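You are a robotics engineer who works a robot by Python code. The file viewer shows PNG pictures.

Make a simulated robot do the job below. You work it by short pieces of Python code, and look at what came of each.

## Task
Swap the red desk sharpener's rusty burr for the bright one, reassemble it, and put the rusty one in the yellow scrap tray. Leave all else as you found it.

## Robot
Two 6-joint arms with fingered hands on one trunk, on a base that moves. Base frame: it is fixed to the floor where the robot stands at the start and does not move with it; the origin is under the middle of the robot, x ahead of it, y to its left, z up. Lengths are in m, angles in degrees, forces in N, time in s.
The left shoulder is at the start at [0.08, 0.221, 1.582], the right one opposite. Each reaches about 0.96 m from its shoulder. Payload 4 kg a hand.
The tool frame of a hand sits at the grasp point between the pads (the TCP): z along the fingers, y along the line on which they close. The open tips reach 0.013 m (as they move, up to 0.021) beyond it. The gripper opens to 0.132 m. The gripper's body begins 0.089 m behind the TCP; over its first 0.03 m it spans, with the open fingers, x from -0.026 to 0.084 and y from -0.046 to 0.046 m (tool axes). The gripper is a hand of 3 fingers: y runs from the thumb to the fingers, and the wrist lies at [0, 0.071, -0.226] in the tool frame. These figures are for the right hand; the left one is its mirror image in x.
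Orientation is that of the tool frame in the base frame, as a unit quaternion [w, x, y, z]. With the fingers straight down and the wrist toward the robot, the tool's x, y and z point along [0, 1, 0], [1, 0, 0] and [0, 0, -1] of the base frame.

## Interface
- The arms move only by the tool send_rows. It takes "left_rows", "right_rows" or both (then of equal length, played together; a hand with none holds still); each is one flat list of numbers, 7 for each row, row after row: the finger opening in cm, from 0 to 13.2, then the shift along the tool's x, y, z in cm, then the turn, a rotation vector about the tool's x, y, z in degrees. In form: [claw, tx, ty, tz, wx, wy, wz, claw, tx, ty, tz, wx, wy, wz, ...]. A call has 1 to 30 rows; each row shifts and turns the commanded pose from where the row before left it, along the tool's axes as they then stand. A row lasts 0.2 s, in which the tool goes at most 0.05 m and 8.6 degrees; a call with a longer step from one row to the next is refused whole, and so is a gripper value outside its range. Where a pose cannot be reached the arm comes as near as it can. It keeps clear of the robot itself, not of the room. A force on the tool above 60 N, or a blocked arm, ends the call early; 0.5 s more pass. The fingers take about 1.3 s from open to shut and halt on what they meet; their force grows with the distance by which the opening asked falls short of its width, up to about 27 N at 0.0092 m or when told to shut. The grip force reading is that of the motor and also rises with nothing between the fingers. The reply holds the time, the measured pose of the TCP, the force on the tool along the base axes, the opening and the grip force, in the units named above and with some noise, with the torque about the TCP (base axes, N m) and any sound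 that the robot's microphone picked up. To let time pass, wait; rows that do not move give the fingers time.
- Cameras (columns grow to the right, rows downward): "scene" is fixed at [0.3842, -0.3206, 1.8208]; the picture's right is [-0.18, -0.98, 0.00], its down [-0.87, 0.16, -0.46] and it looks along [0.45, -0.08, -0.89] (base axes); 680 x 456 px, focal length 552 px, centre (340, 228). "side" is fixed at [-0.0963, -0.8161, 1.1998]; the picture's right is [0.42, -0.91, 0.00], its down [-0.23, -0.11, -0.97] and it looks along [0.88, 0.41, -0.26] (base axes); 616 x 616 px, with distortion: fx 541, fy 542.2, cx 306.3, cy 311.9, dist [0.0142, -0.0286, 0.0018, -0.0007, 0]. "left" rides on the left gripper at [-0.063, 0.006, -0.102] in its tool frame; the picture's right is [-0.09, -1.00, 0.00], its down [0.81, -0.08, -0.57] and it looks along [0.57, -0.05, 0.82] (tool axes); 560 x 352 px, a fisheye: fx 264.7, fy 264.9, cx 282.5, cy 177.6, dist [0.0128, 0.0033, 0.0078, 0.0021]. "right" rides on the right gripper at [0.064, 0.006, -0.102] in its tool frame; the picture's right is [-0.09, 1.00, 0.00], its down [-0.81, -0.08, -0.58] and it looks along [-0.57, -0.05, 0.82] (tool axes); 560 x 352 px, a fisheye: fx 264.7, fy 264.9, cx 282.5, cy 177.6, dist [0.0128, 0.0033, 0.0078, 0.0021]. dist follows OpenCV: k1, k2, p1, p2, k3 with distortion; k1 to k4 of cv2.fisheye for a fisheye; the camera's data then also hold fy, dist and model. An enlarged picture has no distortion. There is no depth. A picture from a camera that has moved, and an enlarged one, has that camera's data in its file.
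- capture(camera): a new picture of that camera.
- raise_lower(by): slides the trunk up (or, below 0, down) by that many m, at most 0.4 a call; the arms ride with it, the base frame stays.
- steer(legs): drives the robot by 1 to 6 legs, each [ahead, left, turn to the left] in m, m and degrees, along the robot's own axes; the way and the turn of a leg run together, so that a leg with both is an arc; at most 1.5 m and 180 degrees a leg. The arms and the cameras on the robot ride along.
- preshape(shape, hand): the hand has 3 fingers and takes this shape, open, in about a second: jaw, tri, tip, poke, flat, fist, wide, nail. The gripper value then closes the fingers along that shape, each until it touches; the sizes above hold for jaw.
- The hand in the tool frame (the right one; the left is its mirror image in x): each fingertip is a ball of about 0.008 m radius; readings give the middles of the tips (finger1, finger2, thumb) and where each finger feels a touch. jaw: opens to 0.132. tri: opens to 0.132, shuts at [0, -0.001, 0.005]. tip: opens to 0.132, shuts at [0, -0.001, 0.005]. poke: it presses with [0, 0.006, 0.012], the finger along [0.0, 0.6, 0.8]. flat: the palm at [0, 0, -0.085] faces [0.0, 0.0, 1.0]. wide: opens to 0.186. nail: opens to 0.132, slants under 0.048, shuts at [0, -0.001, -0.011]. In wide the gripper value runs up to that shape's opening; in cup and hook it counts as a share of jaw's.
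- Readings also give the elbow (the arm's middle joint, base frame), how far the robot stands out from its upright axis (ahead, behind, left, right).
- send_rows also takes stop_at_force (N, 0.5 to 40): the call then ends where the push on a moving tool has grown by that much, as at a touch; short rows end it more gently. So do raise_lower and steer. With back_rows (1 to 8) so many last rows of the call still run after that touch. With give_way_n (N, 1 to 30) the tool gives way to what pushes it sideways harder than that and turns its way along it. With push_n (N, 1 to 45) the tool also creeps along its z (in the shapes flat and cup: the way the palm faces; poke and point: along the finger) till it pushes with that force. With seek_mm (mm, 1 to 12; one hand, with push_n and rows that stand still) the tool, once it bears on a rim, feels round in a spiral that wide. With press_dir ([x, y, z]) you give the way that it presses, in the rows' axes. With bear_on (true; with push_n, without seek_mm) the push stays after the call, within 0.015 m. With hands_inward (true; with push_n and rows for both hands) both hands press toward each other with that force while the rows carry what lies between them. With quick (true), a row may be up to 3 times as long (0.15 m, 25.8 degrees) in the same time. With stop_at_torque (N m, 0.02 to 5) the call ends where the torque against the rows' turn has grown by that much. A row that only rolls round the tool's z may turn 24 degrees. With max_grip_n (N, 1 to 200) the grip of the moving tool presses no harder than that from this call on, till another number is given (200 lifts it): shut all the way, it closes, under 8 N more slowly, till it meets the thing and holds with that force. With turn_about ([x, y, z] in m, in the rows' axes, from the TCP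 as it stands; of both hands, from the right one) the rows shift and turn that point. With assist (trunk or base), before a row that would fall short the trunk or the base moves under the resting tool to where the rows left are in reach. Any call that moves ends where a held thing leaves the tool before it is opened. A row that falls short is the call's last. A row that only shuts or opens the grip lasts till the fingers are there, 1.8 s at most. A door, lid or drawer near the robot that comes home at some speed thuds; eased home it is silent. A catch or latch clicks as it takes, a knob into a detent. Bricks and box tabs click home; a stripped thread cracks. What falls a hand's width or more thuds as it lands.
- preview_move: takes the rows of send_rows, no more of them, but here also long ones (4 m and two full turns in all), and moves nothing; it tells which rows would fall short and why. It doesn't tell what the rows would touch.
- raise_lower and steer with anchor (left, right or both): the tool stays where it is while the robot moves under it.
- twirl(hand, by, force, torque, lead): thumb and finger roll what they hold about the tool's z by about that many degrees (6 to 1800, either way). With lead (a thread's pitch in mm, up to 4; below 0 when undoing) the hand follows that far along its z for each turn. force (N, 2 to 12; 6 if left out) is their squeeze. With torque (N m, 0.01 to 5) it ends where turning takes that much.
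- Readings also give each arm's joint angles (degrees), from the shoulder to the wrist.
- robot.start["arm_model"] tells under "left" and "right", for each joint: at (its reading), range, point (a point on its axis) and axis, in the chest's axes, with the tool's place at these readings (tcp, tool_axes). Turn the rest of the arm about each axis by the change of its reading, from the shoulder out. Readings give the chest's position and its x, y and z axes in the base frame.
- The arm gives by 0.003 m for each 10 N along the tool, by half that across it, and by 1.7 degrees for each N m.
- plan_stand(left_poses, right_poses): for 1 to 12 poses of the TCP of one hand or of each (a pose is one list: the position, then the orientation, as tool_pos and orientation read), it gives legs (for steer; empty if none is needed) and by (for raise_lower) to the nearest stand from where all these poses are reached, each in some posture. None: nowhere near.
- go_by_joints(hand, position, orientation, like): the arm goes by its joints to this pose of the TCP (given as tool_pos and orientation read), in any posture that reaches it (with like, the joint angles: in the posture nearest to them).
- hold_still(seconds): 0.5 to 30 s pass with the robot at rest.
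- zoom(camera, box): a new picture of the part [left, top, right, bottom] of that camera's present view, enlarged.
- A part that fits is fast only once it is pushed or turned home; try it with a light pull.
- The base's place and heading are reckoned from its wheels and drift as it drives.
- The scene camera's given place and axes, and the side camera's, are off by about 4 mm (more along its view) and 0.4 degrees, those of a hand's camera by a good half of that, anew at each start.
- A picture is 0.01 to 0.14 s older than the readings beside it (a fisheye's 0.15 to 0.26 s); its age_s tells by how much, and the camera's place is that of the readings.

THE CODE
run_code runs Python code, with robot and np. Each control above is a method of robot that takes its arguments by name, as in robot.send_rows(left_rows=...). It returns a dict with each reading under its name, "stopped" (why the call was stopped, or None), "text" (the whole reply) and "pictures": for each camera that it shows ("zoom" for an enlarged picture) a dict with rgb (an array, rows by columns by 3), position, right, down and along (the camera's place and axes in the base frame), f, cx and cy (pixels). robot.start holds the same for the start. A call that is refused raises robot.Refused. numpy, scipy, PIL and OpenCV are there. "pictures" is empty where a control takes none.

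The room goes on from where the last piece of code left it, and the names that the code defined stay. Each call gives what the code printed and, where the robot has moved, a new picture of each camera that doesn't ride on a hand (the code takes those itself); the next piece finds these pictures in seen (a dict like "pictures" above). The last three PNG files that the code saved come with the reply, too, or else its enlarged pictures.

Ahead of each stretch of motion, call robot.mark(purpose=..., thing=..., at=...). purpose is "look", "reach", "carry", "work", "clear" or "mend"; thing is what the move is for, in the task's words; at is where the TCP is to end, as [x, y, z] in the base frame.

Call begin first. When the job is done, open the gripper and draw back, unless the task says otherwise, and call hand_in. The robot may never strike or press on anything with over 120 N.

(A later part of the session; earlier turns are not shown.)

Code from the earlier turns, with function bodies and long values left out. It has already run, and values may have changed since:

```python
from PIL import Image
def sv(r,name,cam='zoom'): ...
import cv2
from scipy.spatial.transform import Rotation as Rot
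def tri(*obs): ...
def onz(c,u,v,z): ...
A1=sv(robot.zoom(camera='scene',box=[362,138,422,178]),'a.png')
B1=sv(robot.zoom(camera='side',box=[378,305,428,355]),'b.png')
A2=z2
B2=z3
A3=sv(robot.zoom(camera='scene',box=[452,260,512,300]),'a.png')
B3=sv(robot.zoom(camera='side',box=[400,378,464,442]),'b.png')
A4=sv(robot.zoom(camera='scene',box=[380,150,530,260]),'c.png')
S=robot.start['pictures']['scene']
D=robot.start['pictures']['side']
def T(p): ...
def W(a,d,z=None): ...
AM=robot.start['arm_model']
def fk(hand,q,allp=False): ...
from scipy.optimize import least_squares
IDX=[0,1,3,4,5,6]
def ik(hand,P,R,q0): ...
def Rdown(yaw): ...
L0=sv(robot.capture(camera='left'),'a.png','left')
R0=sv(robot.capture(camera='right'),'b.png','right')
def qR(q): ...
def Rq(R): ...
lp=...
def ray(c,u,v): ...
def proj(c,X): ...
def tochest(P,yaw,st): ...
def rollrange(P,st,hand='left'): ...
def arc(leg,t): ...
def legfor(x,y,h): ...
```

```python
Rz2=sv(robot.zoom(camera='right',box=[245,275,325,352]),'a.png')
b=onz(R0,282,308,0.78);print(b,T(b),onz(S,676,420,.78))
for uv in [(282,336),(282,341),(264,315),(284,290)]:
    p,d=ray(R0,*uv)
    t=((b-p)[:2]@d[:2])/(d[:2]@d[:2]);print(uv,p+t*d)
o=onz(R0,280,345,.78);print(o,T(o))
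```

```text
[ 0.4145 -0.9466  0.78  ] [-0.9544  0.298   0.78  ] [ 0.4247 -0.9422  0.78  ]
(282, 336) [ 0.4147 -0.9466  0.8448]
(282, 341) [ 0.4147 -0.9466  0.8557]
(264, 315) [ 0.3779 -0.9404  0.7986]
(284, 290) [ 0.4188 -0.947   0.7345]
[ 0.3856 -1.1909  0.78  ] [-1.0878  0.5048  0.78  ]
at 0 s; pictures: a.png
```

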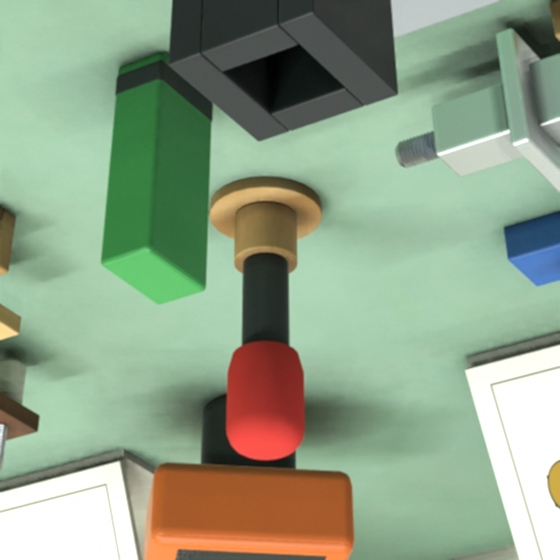

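```python
for a,d,h in [(-.61,-.24,-57),(-.62,-.255,-55)]:
    x,y=W(a,d);st=(x,y,h,1.58);print(st,legfor(x,y,h))
    for n,P in dict(crankup=[1.0135,-.534,.925],burrup=[1.0135,-.534,.975],new=[.7313,-.6618,.95],tray=[.925,-.695,.865],tray2=[.925,-.695,.93],down=W(-.48,.06,.785),down2=W(-.2,.05,.785)).items(): print(' ',n,rollrange(P,st))
```

```text
(np.float64(0.4876740635905429), np.float64(-0.3119928831431582), -57, 1.58) [0.6019647239331758, -0.04324825249215623, -57]
  crankup -210:X -195:X -180:X -165:X -150:17 -135:38 -120:49 -105:39 -90:29 -75:20 -60:12 -45:5 -30:0 -15:X 0:X 15:X 30:X 45:X 60:0 75:6 90:13 105:22 120:31 135:41 150:50 165:35 180:14 195:X 210:X
  burrup -210:X -195:X -180:X -165:X -150:14 -135:33 -120:42 -105:32 -90:23 -75:14 -60:5 -45:X -30:X -15:X 0:X 15:X 30:X 45:X 60:X 75:X 90:7 105:15 120:24 135:34 150:43 165:31 180:11 195:X 210:X
  new -210:X -195:15 -180:35 -165:45 -150:36 -135:26 -120:17 -105:9 -90:2 -75:X -60:X -45:X -30:X -15:X 0:X 15:X 30:2 45:10 60:18 75:27 90:37 105:46 120:33 135:13 150:X 165:X 180:X 195:X 210:X
  tray -210:X -195:X -180:6 -165:32 -150:53 -135:55 -120:48 -105:40 -90:33 -75:26 -60:X -45:X -30:X -15:X 0:X 15:X 30:X 45:X 60:26 75:33 90:40 105:48 120:55 135:53 150:32 165:6 180:X 195:X 210:X
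  tray2 -210:X -195:X -180:4 -165:26 -150:45 -135:47 -120:38 -105:29 -90:21 -75:14 -60:9 -45:5 -30:3 -15:2 0:2 15:3 30:5 45:9 60:14 75:21 90:29 105:38 120:47 135:44 150:25 165:3 180:X 195:X 210:X
  down -210:X -195:32 -180:49 -165:51 -150:53 -135:46 -120:37 -105:30 -90:24 -75:19 -60:16 -45:14 -30:13 -15:14 0:16 15:19 30:23 45:29 60:36 75:45 90:54 105:51 120:49 135:38 150:X 165:X 180:X 195:X 210:X
  down2 -210:29 -195:X -180:X -165:X -150:X -135:34 -120:53 -105:55 -90:56 -75:46 -60:38 -45:30 -30:25 -15:20 0:17 15:15 30:15 45:15 60:17 75:20 90:25 105:31 120:38 135:46 150:56 165:55 180:53 195:33 210:X
(np.float64(0.4721022494309244), np.float64(-0.3029089080343027), -55, 1.58) [0.5806665830070137, -0.05269078496265306, -55]
  crankup -210:X -195:X -180:X -165:X -150:20 -135:40 -120:48 -105:39 -90:29 -75:20 -60:13 -45:6 -30:1 -15:X 0:X 15:X 30:X 45:X 60:3 75:9 90:16 105:24 120:33 135:43 150:49 165:32 180:10 195:X 210:X
  burrup -210:X -195:X -180:X -165:X -150:17 -135:35 -120:41 -105:32 -90:23 -75:14 -60:6 -45:X -30:X -15:X 0:X 15:X 30:X 45:X 60:X 75:1 90:9 105:17 120:27 135:36 150:45 165:28 180:8 195:X 210:X
  new -210:X -195:15 -180:34 -165:46 -150:37 -135:27 -120:18 -105:10 -90:3 -75:X -60:X -45:X -30:X -15:X 0:X 15:X 30:3 45:11 60:19 75:28 90:37 105:47 120:33 135:13 150:X 165:X 180:X 195:X 210:X
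  tray -210:X -195:X -180:9 -165:35 -150:53 -135:48 -120:42 -105:33 -90:18 -75:X -60:X -45:X -30:X -15:X 0:X 15:X 30:X 45:X 60:X 75:21 90:35 105:43 120:49 135:53 150:31 165:4 180:X 195:X 210:X
  tray2 -210:X -195:X -180:5 -165:27 -150:46 -135:48 -120:39 -105:30 -90:23 -75:17 -60:13 -45:10 -30:10 -15:12 0:11 15:10 30:10 45:13 60:18 75:24 90:32 105:40 120:49 135:44 150:24 165:2 180:X 195:X 210:X
  down -210:X -195:28 -180:51 -165:53 -150:56 -135:47 -120:39 -105:31 -90:25 -75:20 -60:17 -45:15 -30:14 -15:14 0:16 15:19 30:23 45:29 60:36 75:44 90:54 105:54 120:52 135:39 150:0 165:X 180:X 195:X 210:X
  down2 -210:30 -195:X -180:X -165:X -150:2 -135:39 -120:57 -105:59 -90:54 -75:45 -60:37 -45:30 -30:25 -15:21 0:18 15:17 30:17 45:18 60:19 75:23 90:27 105:33 120:40 135:49 150:59 165:58 180:53 195:24 210:X
at 0 s; pictures: none, as the robot has not moved
```

```python
def show(r,h='left'):
    print('t',r['time_s'],'stop',r['stopped'],'| pos',np.array(r[h+'_tool_pos']),'yaw',round(yawof(qR(r[h+'_orientation'])),1),'F',r[h+'_contact_force'],'M',r[h+'_moment'],'w',r[h+'_gripper_width'],'g',r[h+'_grasp_force'])
def yawof(R): return float(np.degrees(np.arctan2(R[1,1],R[0,1])))
e=W(-.59,.33,.985)
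robot.mark(purpose='reach',thing='red desk sharpener',at=[float(v) for v in e])
r=robot.steer(legs=[[0.602,-0.043,-57]])
print(r['text'])
L1=sv(robot.capture(camera='left'),'a.png','left')
```

```text
time_s: 4.1
left_tool_pos: [0.7813, -0.8024, 0.9849]
left_orientation: [-0.003, 0.955, 0.297, 0.001]
left_contact_force: [0.4, -0.6, -0.1]
left_moment: [-0.01, 0.01, 0.02]
left_gripper_width: 0.1321
left_grasp_force: 0.1
left_shape: jaw
left_fingertips: [[-0.0115, 0.0747, 0.0048], [0.0115, 0.0742, 0.0055], [-0.0008, -0.0748, 0.004]]
left_joint angles: [-25.2, 45.8, 0.0, 27.5, 16.8, -109.7, 25.7]
left_elbow: [0.7706, -0.546, 1.3469]
right_tool_pos: [0.3489, -0.9696, 0.9385]
right_orientation: [-0.003, 0.955, 0.298, 0.001]
right_contact_force: [-0.2, 0.6, -1.3]
right_moment: [0.02, 0.0, -0.01]
right_gripper_width: 0.1318
right_grasp_force: 0.0
right_shape: jaw
right_fingertips: [[0.0127, 0.0741, 0.0048], [-0.0122, 0.0738, 0.005], [-0.0005, -0.0746, 0.0042]]
right_joint angles: [31.4, 24.0, 0.0, 57.7, -21.7, -115.6, -34.9]
right_elbow: [0.3681, -0.6933, 1.2547]
trunk travel left (down, up): [-0.835, 0.005]
robot x, y, heading: [0.4932, -0.3102, -55.4]
stands out: [0.704, 0.29, 0.313, 0.549]
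chest position: [0.4962, -0.3211, 1.5827]
chest axes: [[0.5681, -0.823, -0.005], [0.823, 0.5681, 0.0018], [0.0014, -0.0052, 1.0]]
cut short: leg 1
at 4 s; pictures: scene, side, a.png
```

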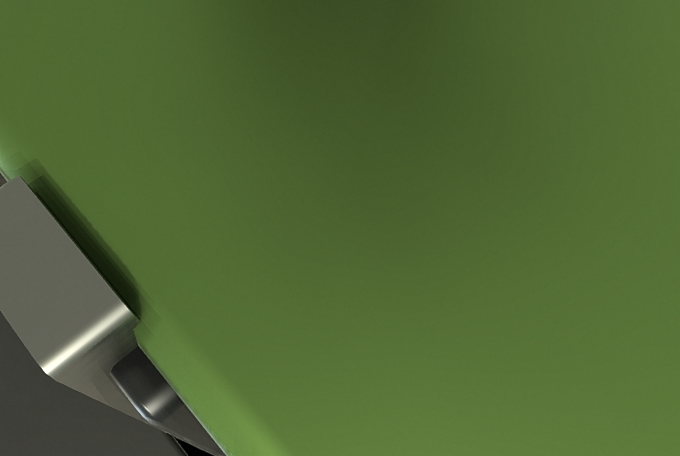

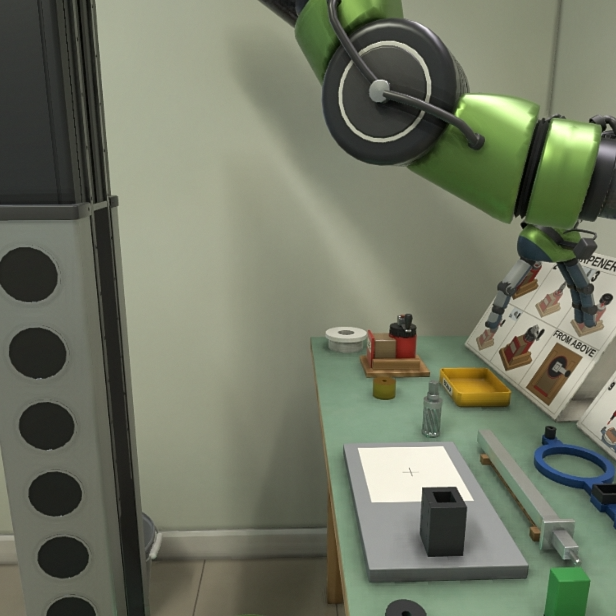

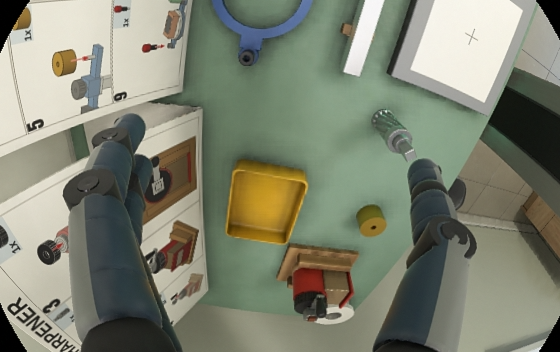

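```python
print(r['stopped'],[k for k in r.keys()])
rr=robot.capture(camera='left');print(rr['text'])
L1=rr['pictures']['left']
print({k:v for k,v in L1.items() if k!='rgb'})
for n,P in dict(sq=[1.0135,-.534,.894],burr=[.7313,-.6618,.868],gold=[.8526,-.5443,.8054]).items(): print(n,proj(L1,P))
La=sv(robot.zoom(camera='left',box=[270,235,370,335]),'a.png')
Lb=sv(robot.zoom(camera='left',box=[360,100,430,170]),'b.png')
sv(robot.zoom(camera='side',box=[60,440,340,616]),'c.png')
```

```text
None ['stopped', 'text', 'time_s', 'left_tool_pos', 'left_orientation', 'left_contact_force', 'left_moment', 'left_gripper_width', 'left_grasp_force', 'left_shape', 'left_fingertips', 'left_joint angles', 'left_elbow', 'right_tool_pos', 'right_orientation', 'right_contact_force', 'right_moment', 'right_gripper_width', 'right_grasp_force', 'right_shape', 'right_fingertips', 'right_joint angles', 'right_elbow', 'trunk travel left (down, up)', 'robot x, y, heading', 'stands out', 'chest position', 'chest axes', 'cut short', 'pictures']
taken
{'position': array([ 0.7327, -0.8436,  1.0866]), 'right': array([-0.6417,  0.7669,  0.0052]), 'down': array([0.628 , 0.5216, 0.5776]), 'along': array([ 0.4402,  0.3739, -0.8164]), 'f': 264.7, 'cx': 282.5, 'cy': 177.6, 'fy': 264.9, 'dist': array([0.0128, 0.0033, 0.0078, 0.0021]), 'model': 'fisheye', 'age_s': 0.235}
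sq [316.5643 314.9411]
burr [418.7998 145.9301]
gold [378.7366 221.565 ]
at 4 s; pictures: a.png, b.png, c.png
```

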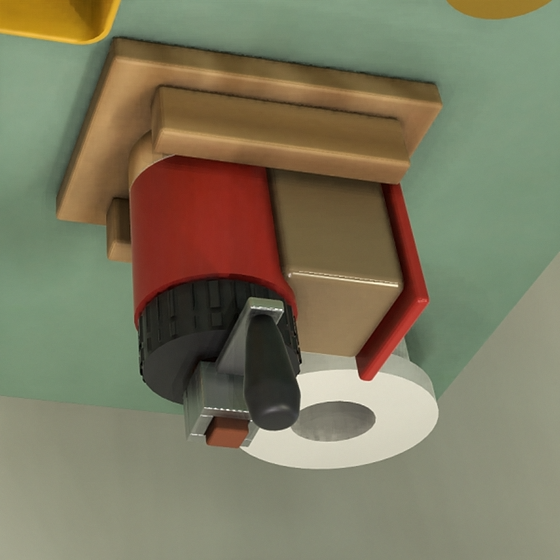

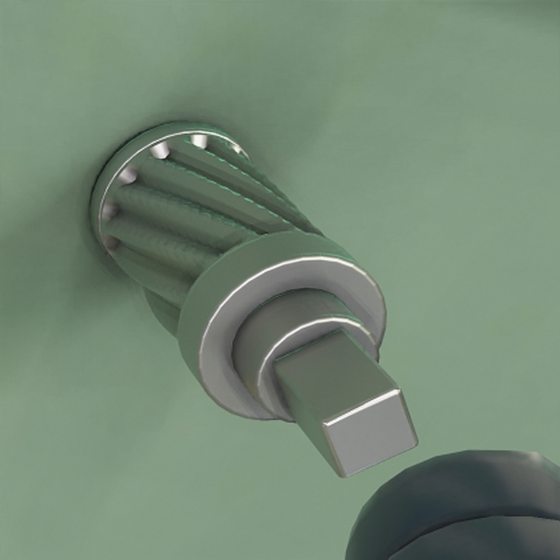

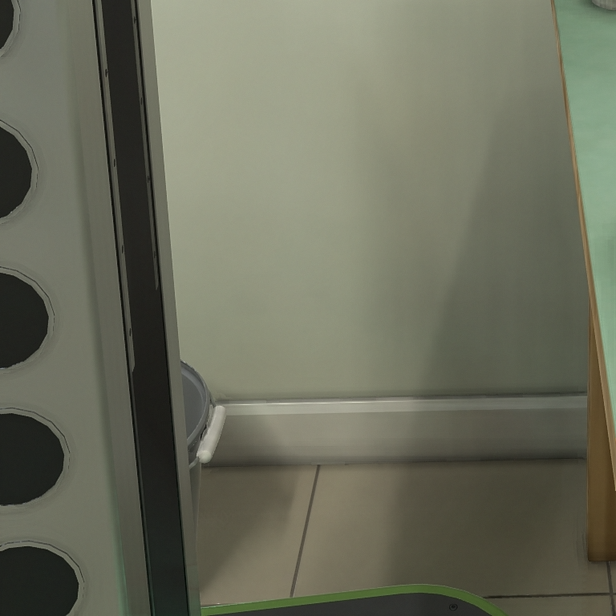

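```python
print(r['cut short'])
Lc=sv(robot.zoom(camera='left',box=[210,150,400,260]),'a.png')
lm={'burr':((Lb,370,433),[.7313,-.6618,.8682]),
    'sq':((La,226,431),[1.0135,-.534,.894]),
    'armtip':((La,265,309),[.968,-.558,.8766]),
    'bnl':((La,441,108),[.9292,-.4839,.785]),
    'bnr':((La,112,54),[.9892,-.6036,.785]),
    'plate':((La,426,300),[.958,-.4864,.8544]),
    'gold':((L1,373,228),[.8526,-.5443,.8054])}
for n,(o,P) in lm.items(): print(n,onz(*o,P[2]),onz(*o,P[2])-P)
Dz=sv(robot.zoom(camera='side',box=[470,230,616,376]),'b.png')
for t in r['left_fingertips']:
    X=np.array(r['left_tool_pos'])+qR(r['left_orientation'])@t;print(X,proj(Dz,X))
```

```text
leg 1
burr [ 0.7445 -0.6596  0.8682] [0.0132 0.0022 0.    ]
sq [ 1.0292 -0.5299  0.894 ] [0.0157 0.0041 0.    ]
armtip [ 0.9856 -0.5513  0.8766] [0.0176 0.0067 0.    ]
bnl [ 0.9422 -0.4767  0.785 ] [0.013  0.0072 0.    ]
bnr [ 1.0023 -0.6016  0.785 ] [0.0131 0.002  0.    ]
plate [ 0.9703 -0.4788  0.8544] [0.0123 0.0076 0.    ]
gold [ 0.8675 -0.5402  0.8054] [0.0149 0.0041 0.    ]
[ 0.8142 -0.8704  0.9797] [492.9052 365.3294]
[ 0.8329 -0.857   0.9791] [450.8582 350.9968]
[ 0.7382 -0.7412  0.9813] [ 98.7094 371.7807]
at 4 s; pictures: a.png, b.png
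```

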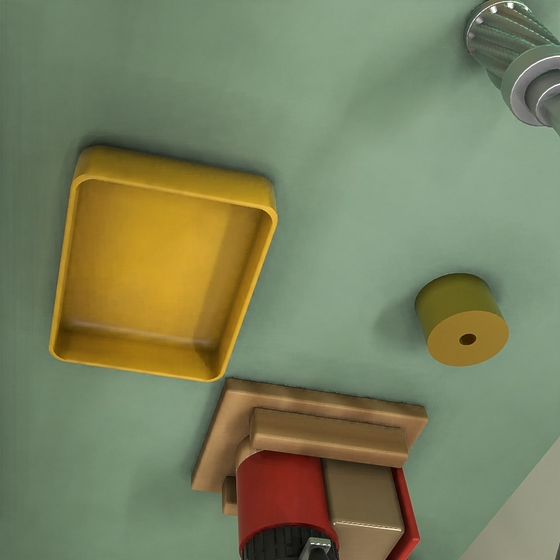

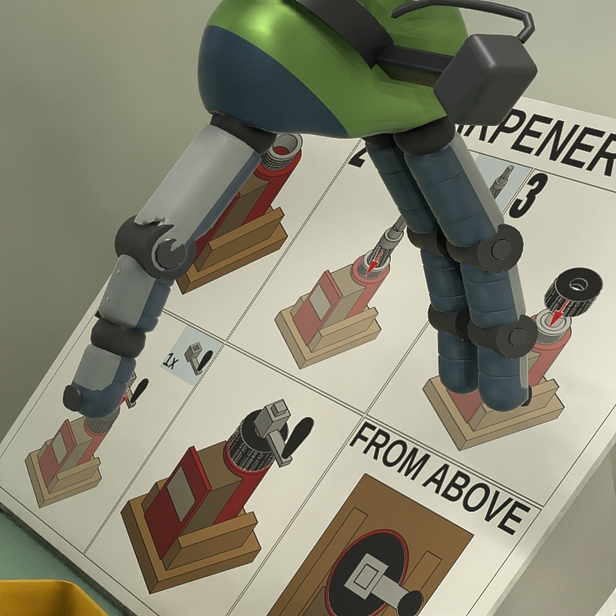

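```python
robot.mark(purpose='reach',thing='crank of the red desk sharpener',at=[1.028,-0.530,0.95])
r=robot.preshape(shape='tip',hand='left');show(r);print(r['left_fingertips'])
CP=np.array(r['left_tool_pos']);CR=qR(r['left_orientation'])
def rows_to(way,P0=None,R0=None,step=0.035,ang=8.0,g0=None,smooth=False):
    """way: list of (pos, yaw change in deg, opening cm[, n rows]); tool stays fingers-down"""
    P=np.array(CP if P0 is None else P0,float);R=np.array(CR if R0 is None else R0);rows=[];g=g0
    yaw=yawof(R)
    for w in way:
        Pn=np.array(w[0],float);dy=w[1];gn=w[2]
        n=w[3] if len(w)>3 else max(1,int(np.ceil(max(np.linalg.norm(Pn-P)/step,abs(dy)/ang))))
        Ps=P.copy();gs=gn if g is None else g
        for i in range(1,n+1):
            s=i/n;Pi=Ps+(Pn-Ps)*s;Ri=Rdown(yaw+dy*s)
            rows.append([gs+(gn-gs)*s,*(R.T@(Pi-P)*100),*np.degrees(Rot.from_matrix(R.T@Ri).as_rotvec())])
            P,R=Pi,Ri
        yaw+=dy;g=gn
    return [float(v) for row in rows for v in row],P,R
rows,P,R=rows_to([([0.90,-0.66,0.965],95,9),([1.028,-0.530,0.95],116-yawof(CR)-95,5)],g0=13.2)
print(len(rows)//7,robot.preview_move(left_rows=rows)['text'])
sv(robot.zoom(camera='side',box=[470,230,616,376]),'b.png')
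```

```text
t 5.0 stop None | pos [ 0.7822 -0.8015  0.986 ] yaw -55.4 F [-0.6, 0.0, 0.9] M [0.02, -0.06, 0.03] w 0.1321 g 0.1
[[-0.0115, 0.0747, 0.0048], [0.0115, 0.0742, 0.0055], [-0.0008, -0.0748, 0.004]]
22 every row is in reach
left fingertips at the last pose, as now bent (base frame): [[1.006, -0.456, 0.946], [0.984, -0.466, 0.946], [1.061, -0.595, 0.947]]
at 5 s; pictures: scene, side, b.png
```

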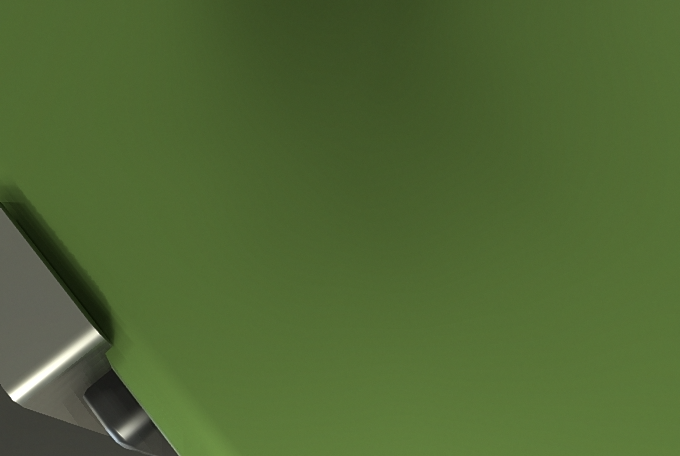

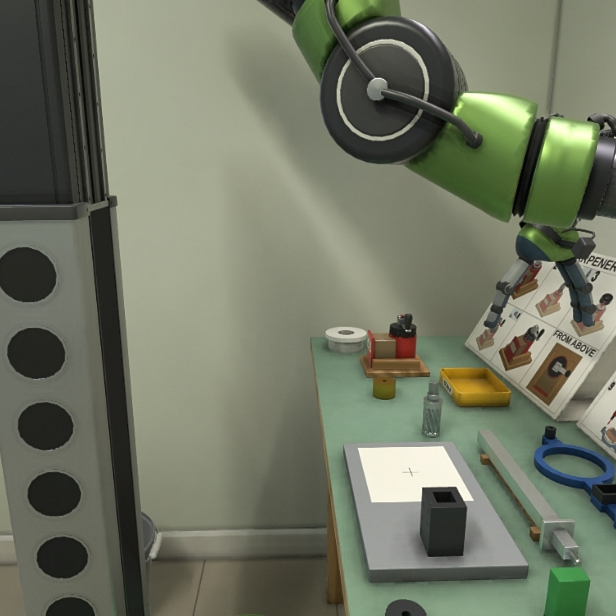

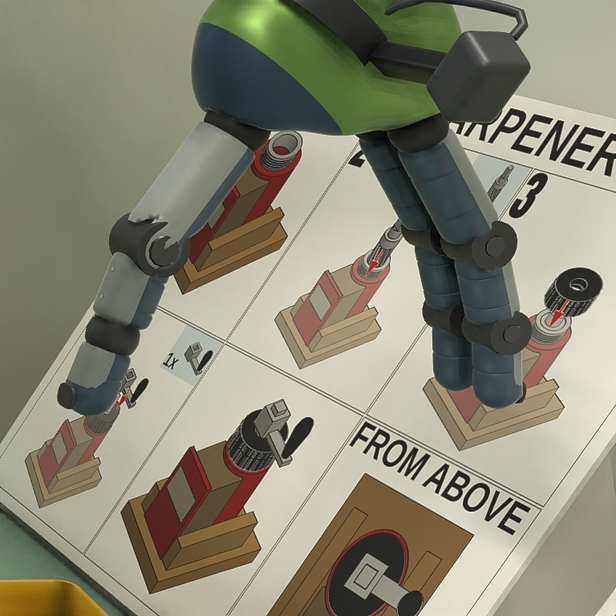

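```python
La2=sv(robot.zoom(camera='left',box=[270,235,370,335]),'a.png')
Lb2=robot.zoom(camera='left',box=[360,100,430,170])['pictures']['zoom']
Lc2=robot.zoom(camera='left',box=[210,150,400,260])['pictures']['zoom']
Image.fromarray(Lb2['rgb']).save('Lb2.png')
def go(way,**kw):
    global CP,CR,G,r
    opt={k:kw.pop(k) for k in ('step','ang') if k in kw}
    rows,P,R=rows_to(way,g0=G,**opt)
    r=robot.send_rows(left_rows=rows,**kw)
    if r['stopped'] is None: CP,CR=P,R
    else: CP,CR=np.array(r['left_tool_pos']),qR(r['left_orientation'])
    G=way[-1][2]
    show(r)
    extra={k:v for k,v in r.items() if k not in robot.start and k!='pictures'}
    if extra: print(extra)
    return r
G=13.2
go([([0.90,-0.66,0.965],95,9),([1.028,-0.530,0.945],116-yawof(CR)-95,4.6)])
print(r['left_fingertips'],r['left_joint angles'],qR(r['left_orientation']))
L2=sv(robot.capture(camera='left'),'b.png','left')
print(proj(L2,[1.028,-.53,.897]))
sv(robot.zoom(camera='side',box=[355,260,455,360]),'c.png')
```

```text
t 10.0 stop None | pos [ 1.0284 -0.5275  0.9467] yaw 115.9 F [-0.3, -0.3, -0.7] M [0.04, 0.0, 0.0] w 0.0462 g 0.2
{"left joints allow a turn about the tool's z of": [100.0, -10.0]}
[[-0.0124, 0.0298, 0.0051], [0.012, 0.0309, 0.0053], [-0.0001, -0.0321, 0.0041]] [18.1, -5.4, 0.0, 96.2, 20.9, -55.3, 146.6] [[-0.8997 -0.4364  0.0009]
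 [-0.4364  0.8997 -0.0039]
 [ 0.0009 -0.0039 -1.    ]]
[286.6825 121.2939]
at 10 s; pictures: scene, side, Lb2.png, b.png, c.png
```

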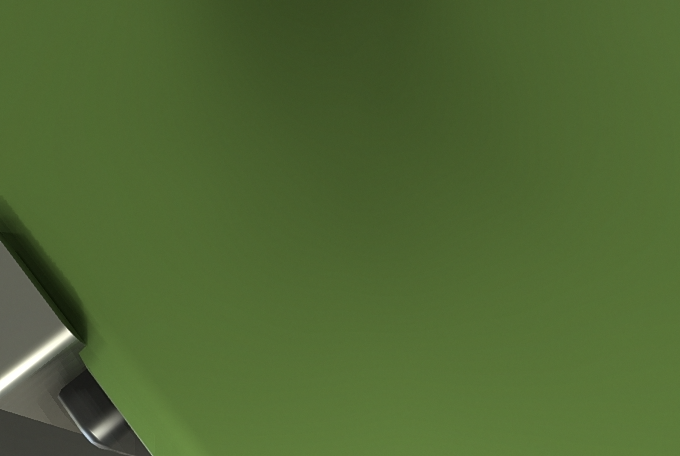

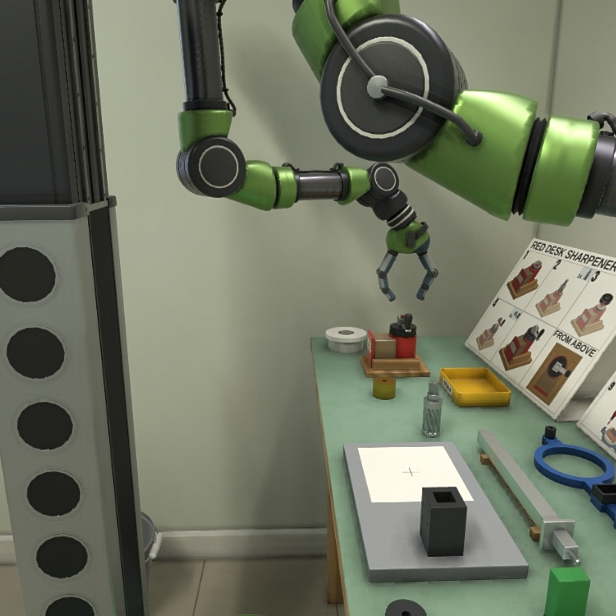

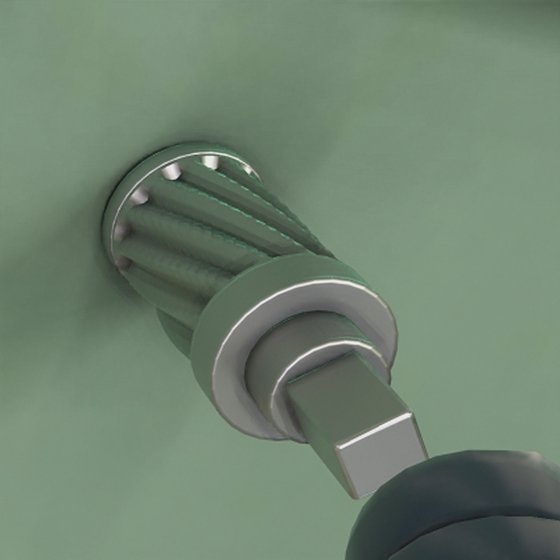

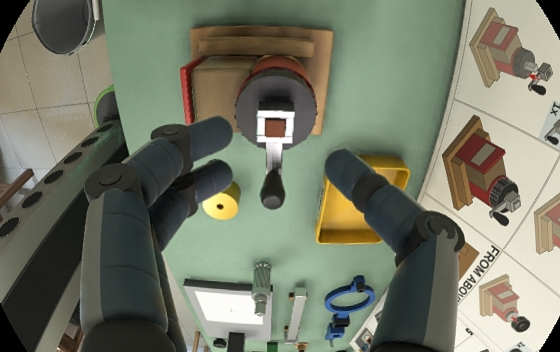

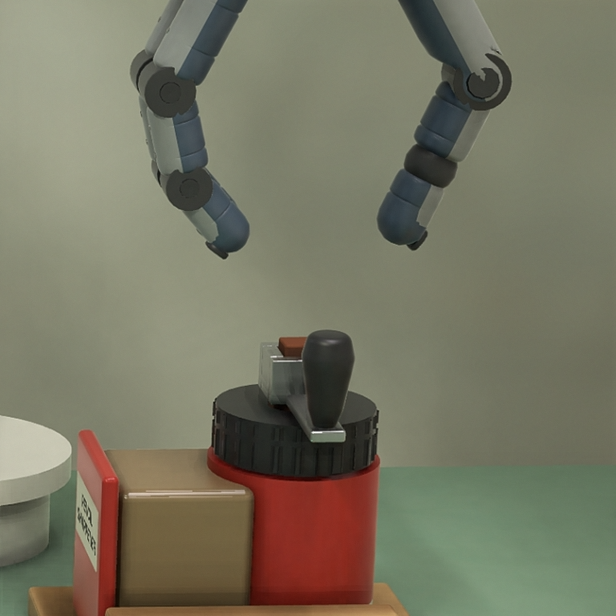

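```python
Ld=sv(robot.zoom(camera='left',box=[225,60,325,160]),'a.png')
Image.fromarray(La2['rgb']).resize((1120,1120),Image.LANCZOS).crop((280,560,760,1000)).resize((960,880),Image.LANCZOS).save('b.png')
Le=sv(robot.zoom(camera='left',box=[170,10,350,220]),'c.png')
print(Ld['position'],La2['position'])
```

```text
[ 1.0811 -0.494   1.0483] [ 0.7321 -0.8416  1.0871]
at 10 s; pictures: a.png, b.png, c.png
```

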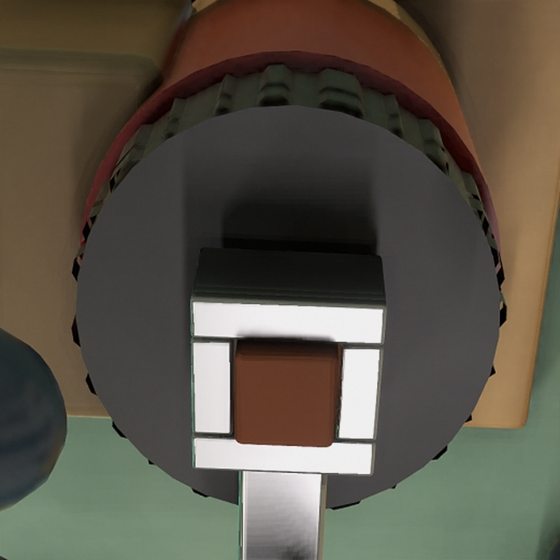

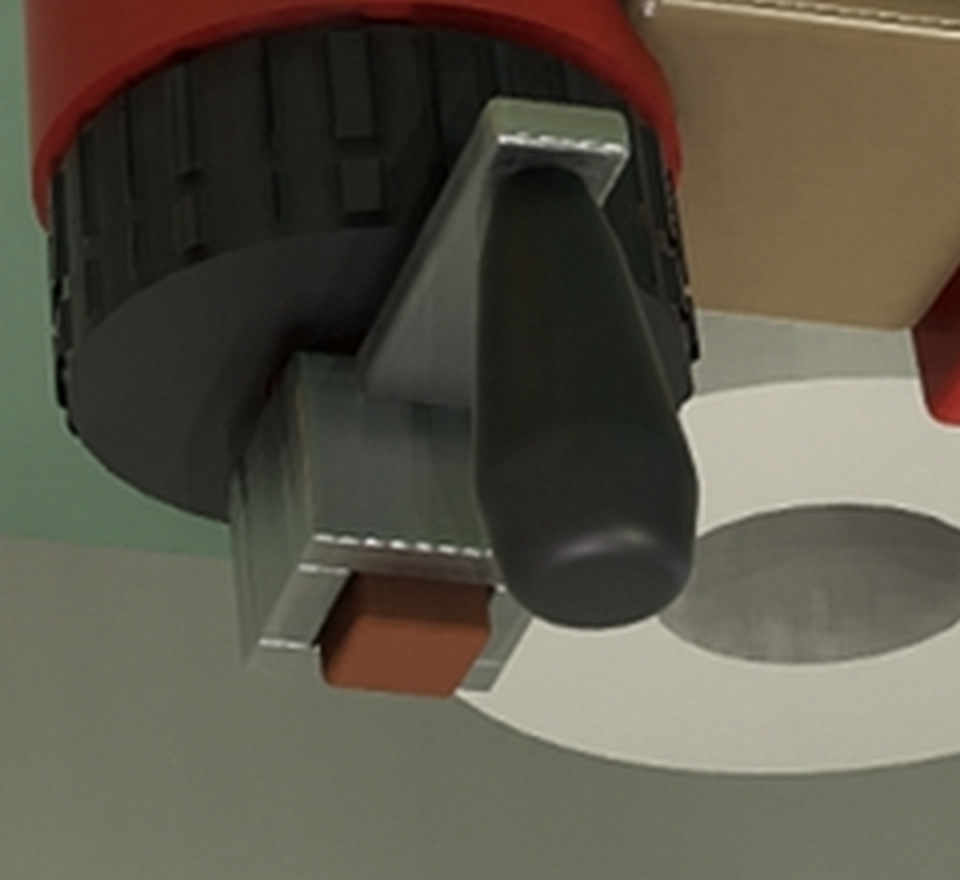

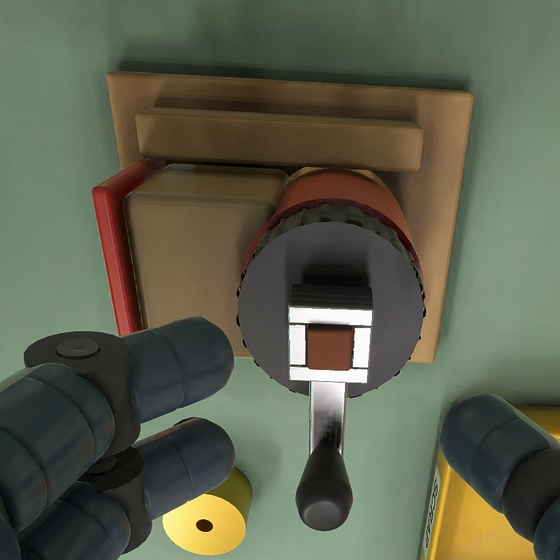

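```python
for a,b in [((374,473),(218.75,415)),((385,307),(201.25,447)),((191,300),(262.75,452.5)),((285,399),(241,445))]:
    print(tri((Ld,*a),(La2,*b)))
for z in (.892,.895,.898):
    H=np.array([onz(Ld,u,v,z) for u,v in [(191,300),(385,307),(374,473),(192,467)]])
    print(z,H.mean(0),[(round(np.linalg.norm(H[(i+1)%4]-H[i]),4),round(np.degrees(np.arctan2(*(H[(i+1)%4]-H[i])[1::-1])),1)) for i in range(4)])
Pm=np.array(r['left_tool_pos']);Rm=qR(r['left_orientation'])
im=Le['rgb'].copy()
Dz=robot.zoom(camera='side',box=[355,260,455,360])['pictures']['zoom'];im2=Dz['rgb'].copy()
for t in r['left_fingertips']:
    X=Pm+Rm@t
    for c,i_ in ((Le,im),(Dz,im2)):
        uv=proj(c,X);rad=0.008*c['f']/((X-c['position'])@c['along']);print(uv,rad)
        cv2.circle(i_,tuple(int(round(v)) for v in uv),int(round(rad)),(255,0,0),1)
Image.fromarray(im).resize((1120,1120)).save('a.png');Image.fromarray(im2).save('b.png')
print(Rm.T@(Le['position']-Pm))
```

```text
(array([ 1.0171, -0.5415,  0.8967]), [0.0003, 0.0003])
(array([ 1.0364, -0.5311,  0.8973]), [0.0006, 0.0006])
(array([ 1.0257, -0.5115,  0.8973]), [0.0008, 0.0008])
(array([ 1.0218, -0.5264,  0.9003]), [0.0008, 0.0008])
0.892 [ 1.019  -0.5271  0.892 ] [(np.float64(0.0233), np.float64(-61.1)), (np.float64(0.0224), np.float64(-151.0)), (np.float64(0.0236), np.float64(118.9)), (np.float64(0.0224), np.float64(28.3))]
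0.895 [ 1.0202 -0.5265  0.895 ] [(np.float64(0.0228), np.float64(-61.1)), (np.float64(0.0219), np.float64(-151.0)), (np.float64(0.0231), np.float64(118.9)), (np.float64(0.0219), np.float64(28.3))]
0.898 [ 1.0214 -0.5258  0.898 ] [(np.float64(0.0224), np.float64(-61.1)), (np.float64(0.0215), np.float64(-151.0)), (np.float64(0.0227), np.float64(118.9)), (np.float64(0.0215), np.float64(28.3))]
[203.584  342.6026] 41.09427884187301
[210.3815 190.5237] 22.553022600578885
[203.7943 445.4341] 36.60237195341348
[218.8535 206.3928] 23.011816626919156
[501.384  423.8226] 37.93278702442565
[391.9905 194.0082] 22.767701326606744
[-0.0619  0.0067 -0.1017]
at 10 s; pictures: a.png, b.png
```

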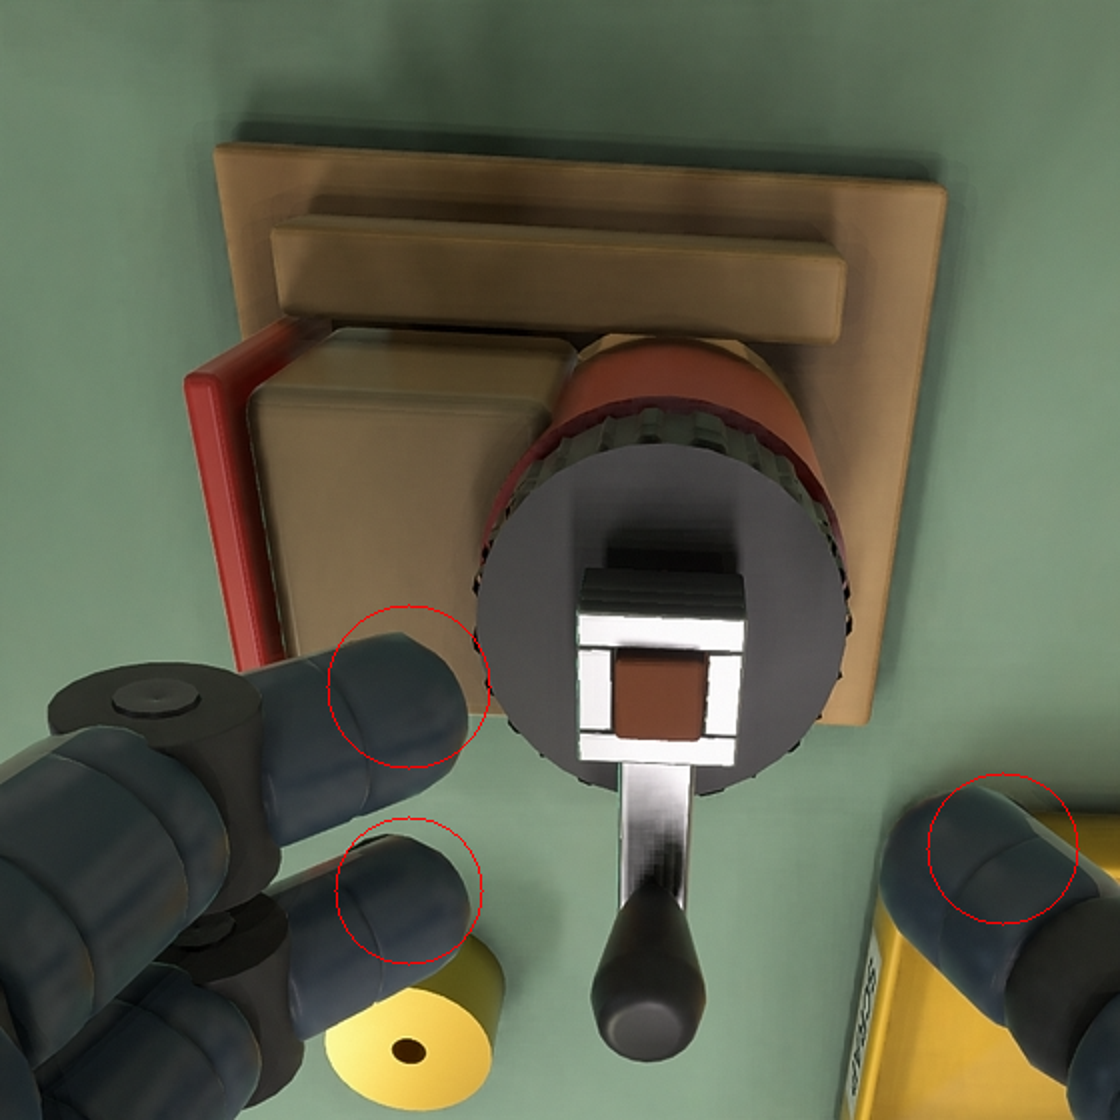

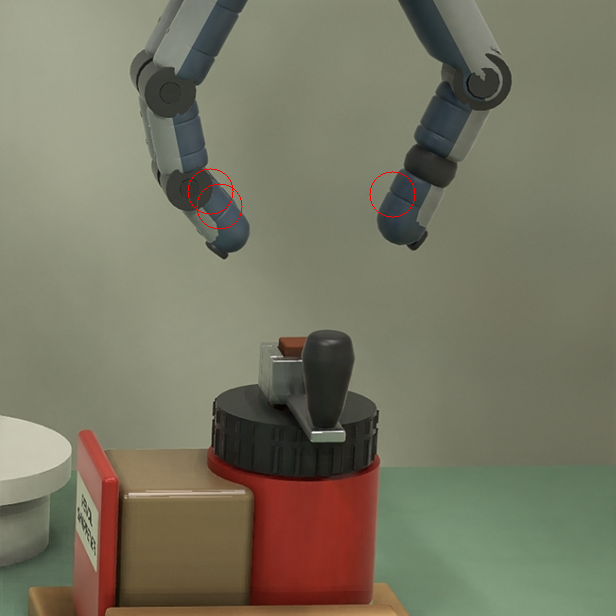

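```python
LC_R=np.array([[-0.09,-1.00,0.00],[0.81,-0.08,-0.57],[0.57,-0.05,0.82]])
def camframe(c):  # for hand camera: true mount axes from a full picture are used via tool rotation
    return c
def adj(c,kind,x):
    c=dict(c)
    if kind=='L':
        Rt=c['Rt'];t=Rt@x[0:3];Q=Rt@Rot.from_rotvec(x[3:6]).as_matrix()@Rt.T
        if 'k' in c and c['k'] is not None and len(x)>18: t=t+x[18+3*c['k']:21+3*c['k']]
    elif kind=='D': t=x[6:9];Q=Rot.from_rotvec(x[9:12]).as_matrix()
    else: t=x[12:15];Q=Rot.from_rotvec(x[15:18]).as_matrix()
    c['position']=c['position']+t
    for k in ('right','down','along'): c[k]=Q@c[k]
    return c
R1=qR([-0.003,0.955,0.297,0.001])
for c in (La2,Lb2,Lc2): c['Rt']=R1;c['k']=0
for c in (Ld,Le): c['Rt']=Rm;c['k']=None
ft=[Pm+Rm@t for t in r['left_fingertips']]
obs={ # name: list of (cam,kind,u,v,sigma_mm)
'h1':[(Ld,'L',374,473,.2),(La2,'L',218.75,415,.4),(A1,'S',401,158,.4)],
'h2':[(Ld,'L',385,307,.2),(La2,'L',201.25,447,.5),(A1,'S',324,77,.4)],
'h3':[(Ld,'L',191,300,.2),(La2,'L',262.75,452.5,.4),(A1,'S',224,138,.4),(B1,'D',236,133,.4)],
'h4':[(Ld,'L',192,467,.2),(A1,'S',303,222,.4),(B1,'D',262,169,.4)],
'sq':[(Ld,'L',285,399,.3),(La2,'L',241,445,.4),(A1,'S',314,137,.4)],
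'knob':[(Le,'L',322,514,.5),(La2,'L',289,426,.5),(A1,'S',487,257,.6),(B1,'D',373,113,.5)],
'b3':[(Le,'L',109,74,.7),(A2,'S',155,237,.8),(B2,'D',110,312,.8)],
'b4':[(Le,'L',472,95,.7),(La2,'L',72,230,4)],
'gold':[(Le,'L',204,524,.5),(A4,'S',145,365,.6),(B2,'D',248,451,.5)],
'burr':[(Lb2,'L',383,456,.3),(A3,'S',409,121,.3),(B3,'D',326,37,.3)],
'tipL':[(La2,'L',265,315,.5),(A1,'S',513,365,.6),(B1,'D',408,311,.5)],
}
fobs=[(ft[0],Le,'L',194,356,.7),(ft[1],Le,'L',199.5,453.5,.7),(ft[2],Le,'L',480,433,.7),(ft[1],Dz,'D',228,231,.7),(ft[2],Dz,'D',399,222,.7)]
names=list(obs)
def res1(c,X,u,v,s):
    return (proj(c,X)-[u,v])*((X-c['position'])@c['along'])/c['f']*1000/s
def f(x):
    out=[];X=x[21:].reshape(-1,3)
    for n,Xi in zip(names,X):
        for c,k,u,v,s in obs[n]: out+=list(res1(adj(c,k,x),Xi,u,v,s))
    for Xi,c,k,u,v,s in fobs: out+=list(res1(adj(c,k,x),Xi,u,v,s))
    out+=list(x[0:3]/.003)+list(x[3:6]/.004)+list(x[6:9]/.012)+list(x[9:12]/.007)+list(x[12:15]/.012)+list(x[15:18]/.007)+list((x[6:9]-x[12:15])/.006)+list(x[18:21]/.0007)
    return np.array(out)
X0=np.array([tri(*[(c,u,v) for c,k,u,v,s in obs[n]])[0] for n in names])
s=least_squares(f,np.r_[np.zeros(21),X0.ravel()],x_scale=.001)
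XC=s.x[:21].copy();print('L',XC[:3],np.degrees(XC[3:6]),'D',XC[6:9],np.degrees(XC[9:12]),'S',XC[12:15],np.degrees(XC[15:18]),XC[18:21],'cost',s.cost)
cov=np.linalg.inv(s.jac.T@s.jac);sd=np.sqrt(np.diag(cov))
for i,n in enumerate(names): print(n,s.x[21+3*i:24+3*i],sd[21+3*i:24+3*i])
print(np.round(s.fun,1))
```

```text
L [-0.0035 -0.003  -0.0014] [-0.1211  0.0361  0.5706] D [ 0.0054 -0.001   0.005 ] [-0.0661 -0.1773  0.3107] S [0.0045 0.0018 0.0046] [ 0.2964 -0.239   0.2486] [ 0.0003 -0.0005 -0.    ] cost 17.383270740889696
h1 [ 1.0196 -0.5422  0.896 ] [0.0004 0.0004 0.0006]
h2 [ 1.0392 -0.5317  0.8965] [0.0005 0.0004 0.0006]
h3 [ 1.0285 -0.5116  0.8967] [0.0005 0.0004 0.0006]
h4 [ 1.0088 -0.5219  0.8961] [0.0004 0.0004 0.0006]
sq [ 1.0244 -0.5268  0.8997] [0.0005 0.0004 0.0006]
knob [ 0.9832 -0.5479  0.9147] [0.0005 0.0004 0.0006]
b3 [ 1.034  -0.4255  0.7898] [0.0009 0.0008 0.0012]
b4 [ 1.0969 -0.5444  0.7911] [0.001  0.0011 0.0042]
gold [ 0.8641 -0.5373  0.8093] [0.0007 0.0006 0.0008]
burr [ 0.7423 -0.6557  0.8723] [0.0007 0.0008 0.001 ]
tipL [ 0.9809 -0.5555  0.8823] [0.0007 0.0005 0.0007]
[-0.8  0.2 -1.2 -0.3  0.1 -0.4  0.2  0.4 -0.3 -0.4 -1.  -0.3  0.4 -0.4
  0.6  0.2  0.6  0.6 -0.3 -0.4  0.1 -0.1  0.4  0.1 -0.4 -0.2  0.3  0.1
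  0.5 -0.3 -0.2 -0.3 -0.  -0.4  0.5  1.2  0.2  0.3  0.7  1.   0.7  0.2
 -0.3 -0.1 -0.6 -0.2 -0.   0.  -0.1  0.  -0.9 -0.1  0.1 -0.1  0.8  0.2
 -0.1 -0.2 -0.1  0.1 -0.  -0.2 -0.5 -0.2  0.3  0.2 -0.7 -0.4  0.1 -0.1
 -0.9  0.4  2.1 -0.4 -0.4  1.   1.1 -0.5 -1.2 -1.  -0.5 -0.5  0.2  2.5
  0.5 -0.1  0.4 -0.2 -0.4  0.8  0.4  0.1  0.4  0.7 -0.6  0.6  0.2 -0.5
  0.1  0.4 -0.7 -0. ]
at 10 s; pictures: none, as the robot has not moved
```

```python
def sync():
    global CP,CR
    CP,CR=np.array(r['left_tool_pos']),qR(r['left_orientation'])
def tips():
    Pm=np.array(r['left_tool_pos']);Rm=qR(r['left_orientation'])
    return np.array([Pm+Rm@t for t in r['left_fingertips']])
def lz(box,name=None):
    c=robot.zoom(camera='left',box=box)['pictures']['zoom']
    if name: Image.fromarray(c['rgb']).save(name)
    c['Rt']=qR(r['left_orientation']);c['k']=None
    return adj(c,'L',XC)
def dz(box,name=None):
    c=robot.zoom(camera='side',box=box)['pictures']['zoom']
    if name: Image.fromarray(c['rgb']).save(name)
    return adj(c,'D',XC)
AX=np.array([1.0241,-0.5268])
sync()
robot.mark(purpose='reach',thing='crank of the red desk sharpener',at=[1.0245,-0.5276,0.895])
yv=Rdown(118)[:,1]
tgt=np.r_[AX,0]+0.0008*yv
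go([(tgt+[0,0,.915],2.1,4.0,2),(tgt+[0,0,.895],0,3.6,3)])
print(r['left_fingertips'])
c=lz([200,90,380,270],'a.png');d=dz([370,285,440,355],'b.png')
```

```text
t 11.6 stop None | pos [ 1.0249 -0.5257  0.8937] yaw 118.2 F [-0.5, -0.6, -0.4] M [0.0, 0.0, 0.01] w 0.0361 g 0.1
{"left joints allow a turn about the tool's z of": [140.0, -10.0]}
[[-0.0124, 0.0259, 0.0054], [0.0119, 0.0257, 0.0047], [-0.0005, -0.027, 0.0036]]
at 12 s; pictures: scene, side, a.png, b.png
```

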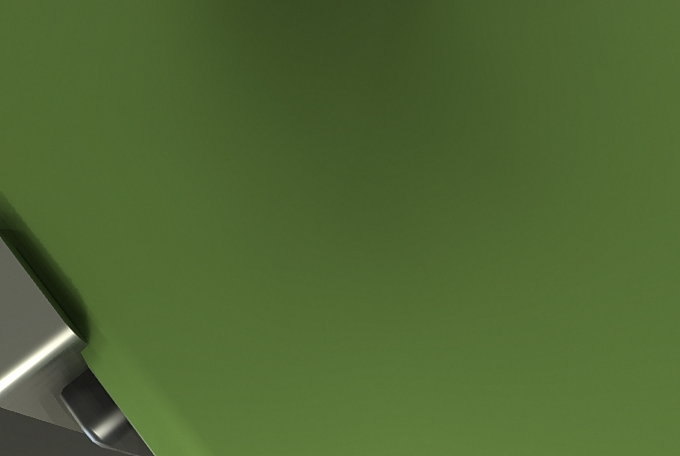

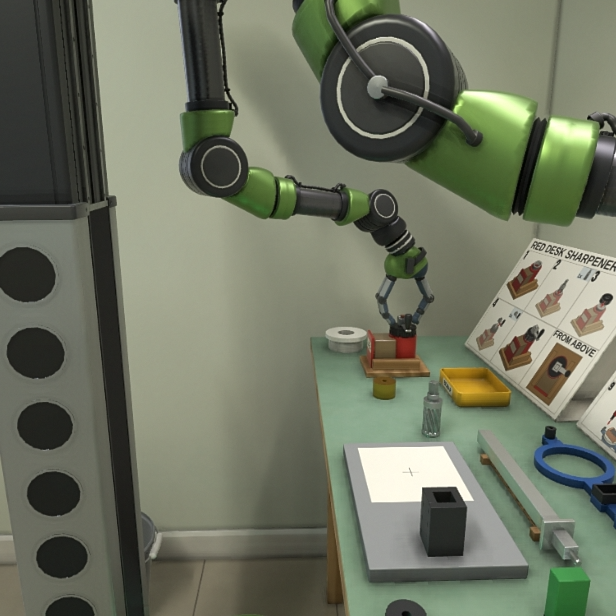

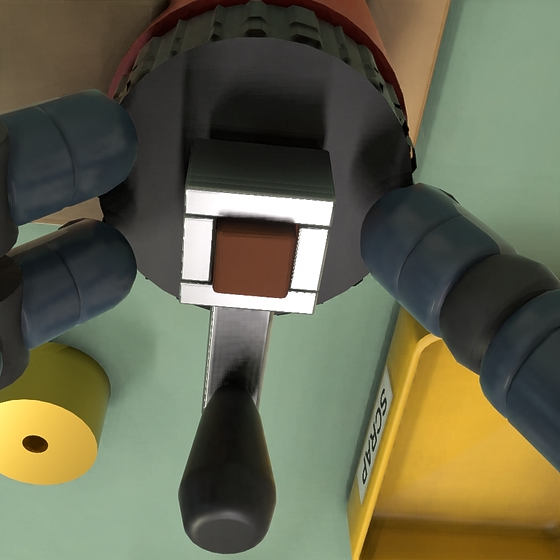

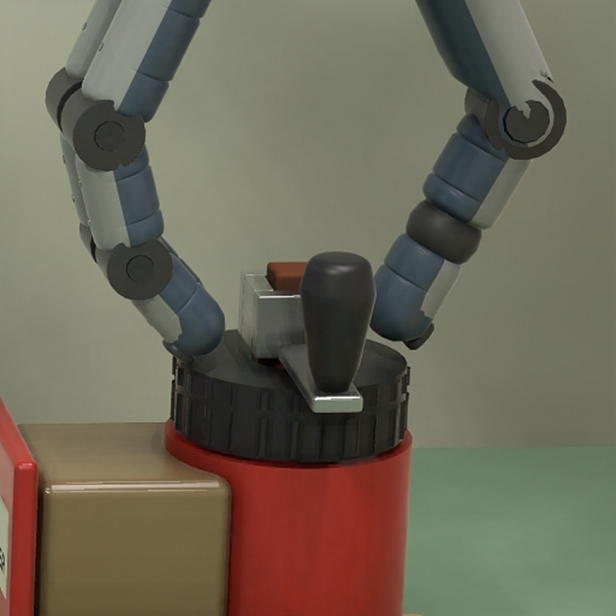

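```python
def intool(X): return qR(r['left_orientation']).T@(np.array(X)-np.array(r['left_tool_pos']))
def quad(c,uv,z):
    H=np.array([onz(c,u,v,z) for u,v in uv])
    print('z',z,'centre',H.mean(0),'tool',intool(H.mean(0)),[(round(float(np.linalg.norm(H[(i+1)%4]-H[i])),4),round(float(np.degrees(np.arctan2(*(H[(i+1)%4]-H[i])[1::-1]))),1)) for i in range(4)])
    return H
for z in (.895,.8964,.898): quad(c,[(186,189),(333,199),(314,313),(180,303)],z)
print(tips(),[proj(d,t) for t in tips()],[proj(c,t) for t in tips()])
```

```text
z 0.895 centre [ 1.0216 -0.5293  0.895 ] tool [ 0.0045 -0.0016 -0.0013] [(0.0228, -61.3), (0.0225, -151.9), (0.0231, 117.8), (0.0221, 27.4)]
z 0.8964 centre [ 1.0224 -0.5288  0.8964] tool [ 0.0036 -0.0015 -0.0027] [(0.0225, -61.3), (0.0222, -151.9), (0.0227, 117.8), (0.0218, 27.4)]
z 0.898 centre [ 1.0233 -0.5282  0.898 ] tool [ 0.0026 -0.0014 -0.0043] [(0.0221, -61.3), (0.0218, -151.9), (0.0224, 117.8), (0.0215, 27.4)]
[[ 1.0236 -0.497   0.8885]
 [ 1.0023 -0.5087  0.8891]
 [ 1.0381 -0.5492  0.8899]] [array([175.1361, 299.4575]), array([196.2361, 323.5468]), array([396.8524, 304.367 ])] [array([ 86.1936, 127.7054]), array([ 92.7913, 259.1383]), array([408.1086, 222.7503])]
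at 12 s; pictures: none, as the robot has not moved
```

```python
ps=[robot.capture(camera='left')['pictures']['left'] for i in range(12)]
pp=np.array([p['position'] for p in ps]);print(pp,pp.mean(0),pp.std(0))
print(np.array([p['along'] for p in ps]).std(0))
print(intool(pp.mean(0)))
Rm=qR(r['left_orientation']);print([Rm.T@np.mean([p[k] for p in ps],0) for k in ('right','down','along')])
s0=robot.start;R00=qR(s0['left_orientation']);p0=s0['pictures']['left']
print(R00.T@(p0['position']-np.array(s0['left_tool_pos'])),[R00.T@p0[k] for k in ('right','down','along')])
print(robot.preview_move(left_rows=[3.6,0,0,0,0,0,0])['text'])
```

```text
[[ 1.0746 -0.4917  0.9966]
 [ 1.0746 -0.4917  0.9966]
 [ 1.0746 -0.4917  0.9966]
 [ 1.0746 -0.4917  0.9966]
 [ 1.0746 -0.4917  0.9966]
 [ 1.0746 -0.4917  0.9966]
 [ 1.0746 -0.4917  0.9966]
 [ 1.0746 -0.4917  0.9966]
 [ 1.0746 -0.4917  0.9966]
 [ 1.0746 -0.4917  0.9966]
 [ 1.0746 -0.4917  0.9966]
 [ 1.0746 -0.4917  0.9966]] [ 1.0746 -0.4917  0.9966] [0. 0. 0.]
[0. 0. 0.]
[-0.0603  0.0072 -0.1026]
[array([-0.0934, -0.9956, -0.0047]), array([ 0.8154, -0.0738, -0.5742]), array([ 0.5714, -0.0574,  0.8186])]
[-0.0619  0.0045 -0.1034] [array([-0.0948, -0.9955,  0.0001]), array([ 0.8147, -0.0777, -0.5745]), array([ 0.572 , -0.0543,  0.8185])]
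every row is in reach
left fingertips at the last pose, as now bent (base frame): [[1.021, -0.497, 0.889], [1.0, -0.509, 0.889], [1.036, -0.55, 0.89]]
at 12 s; pictures: scene, side
```

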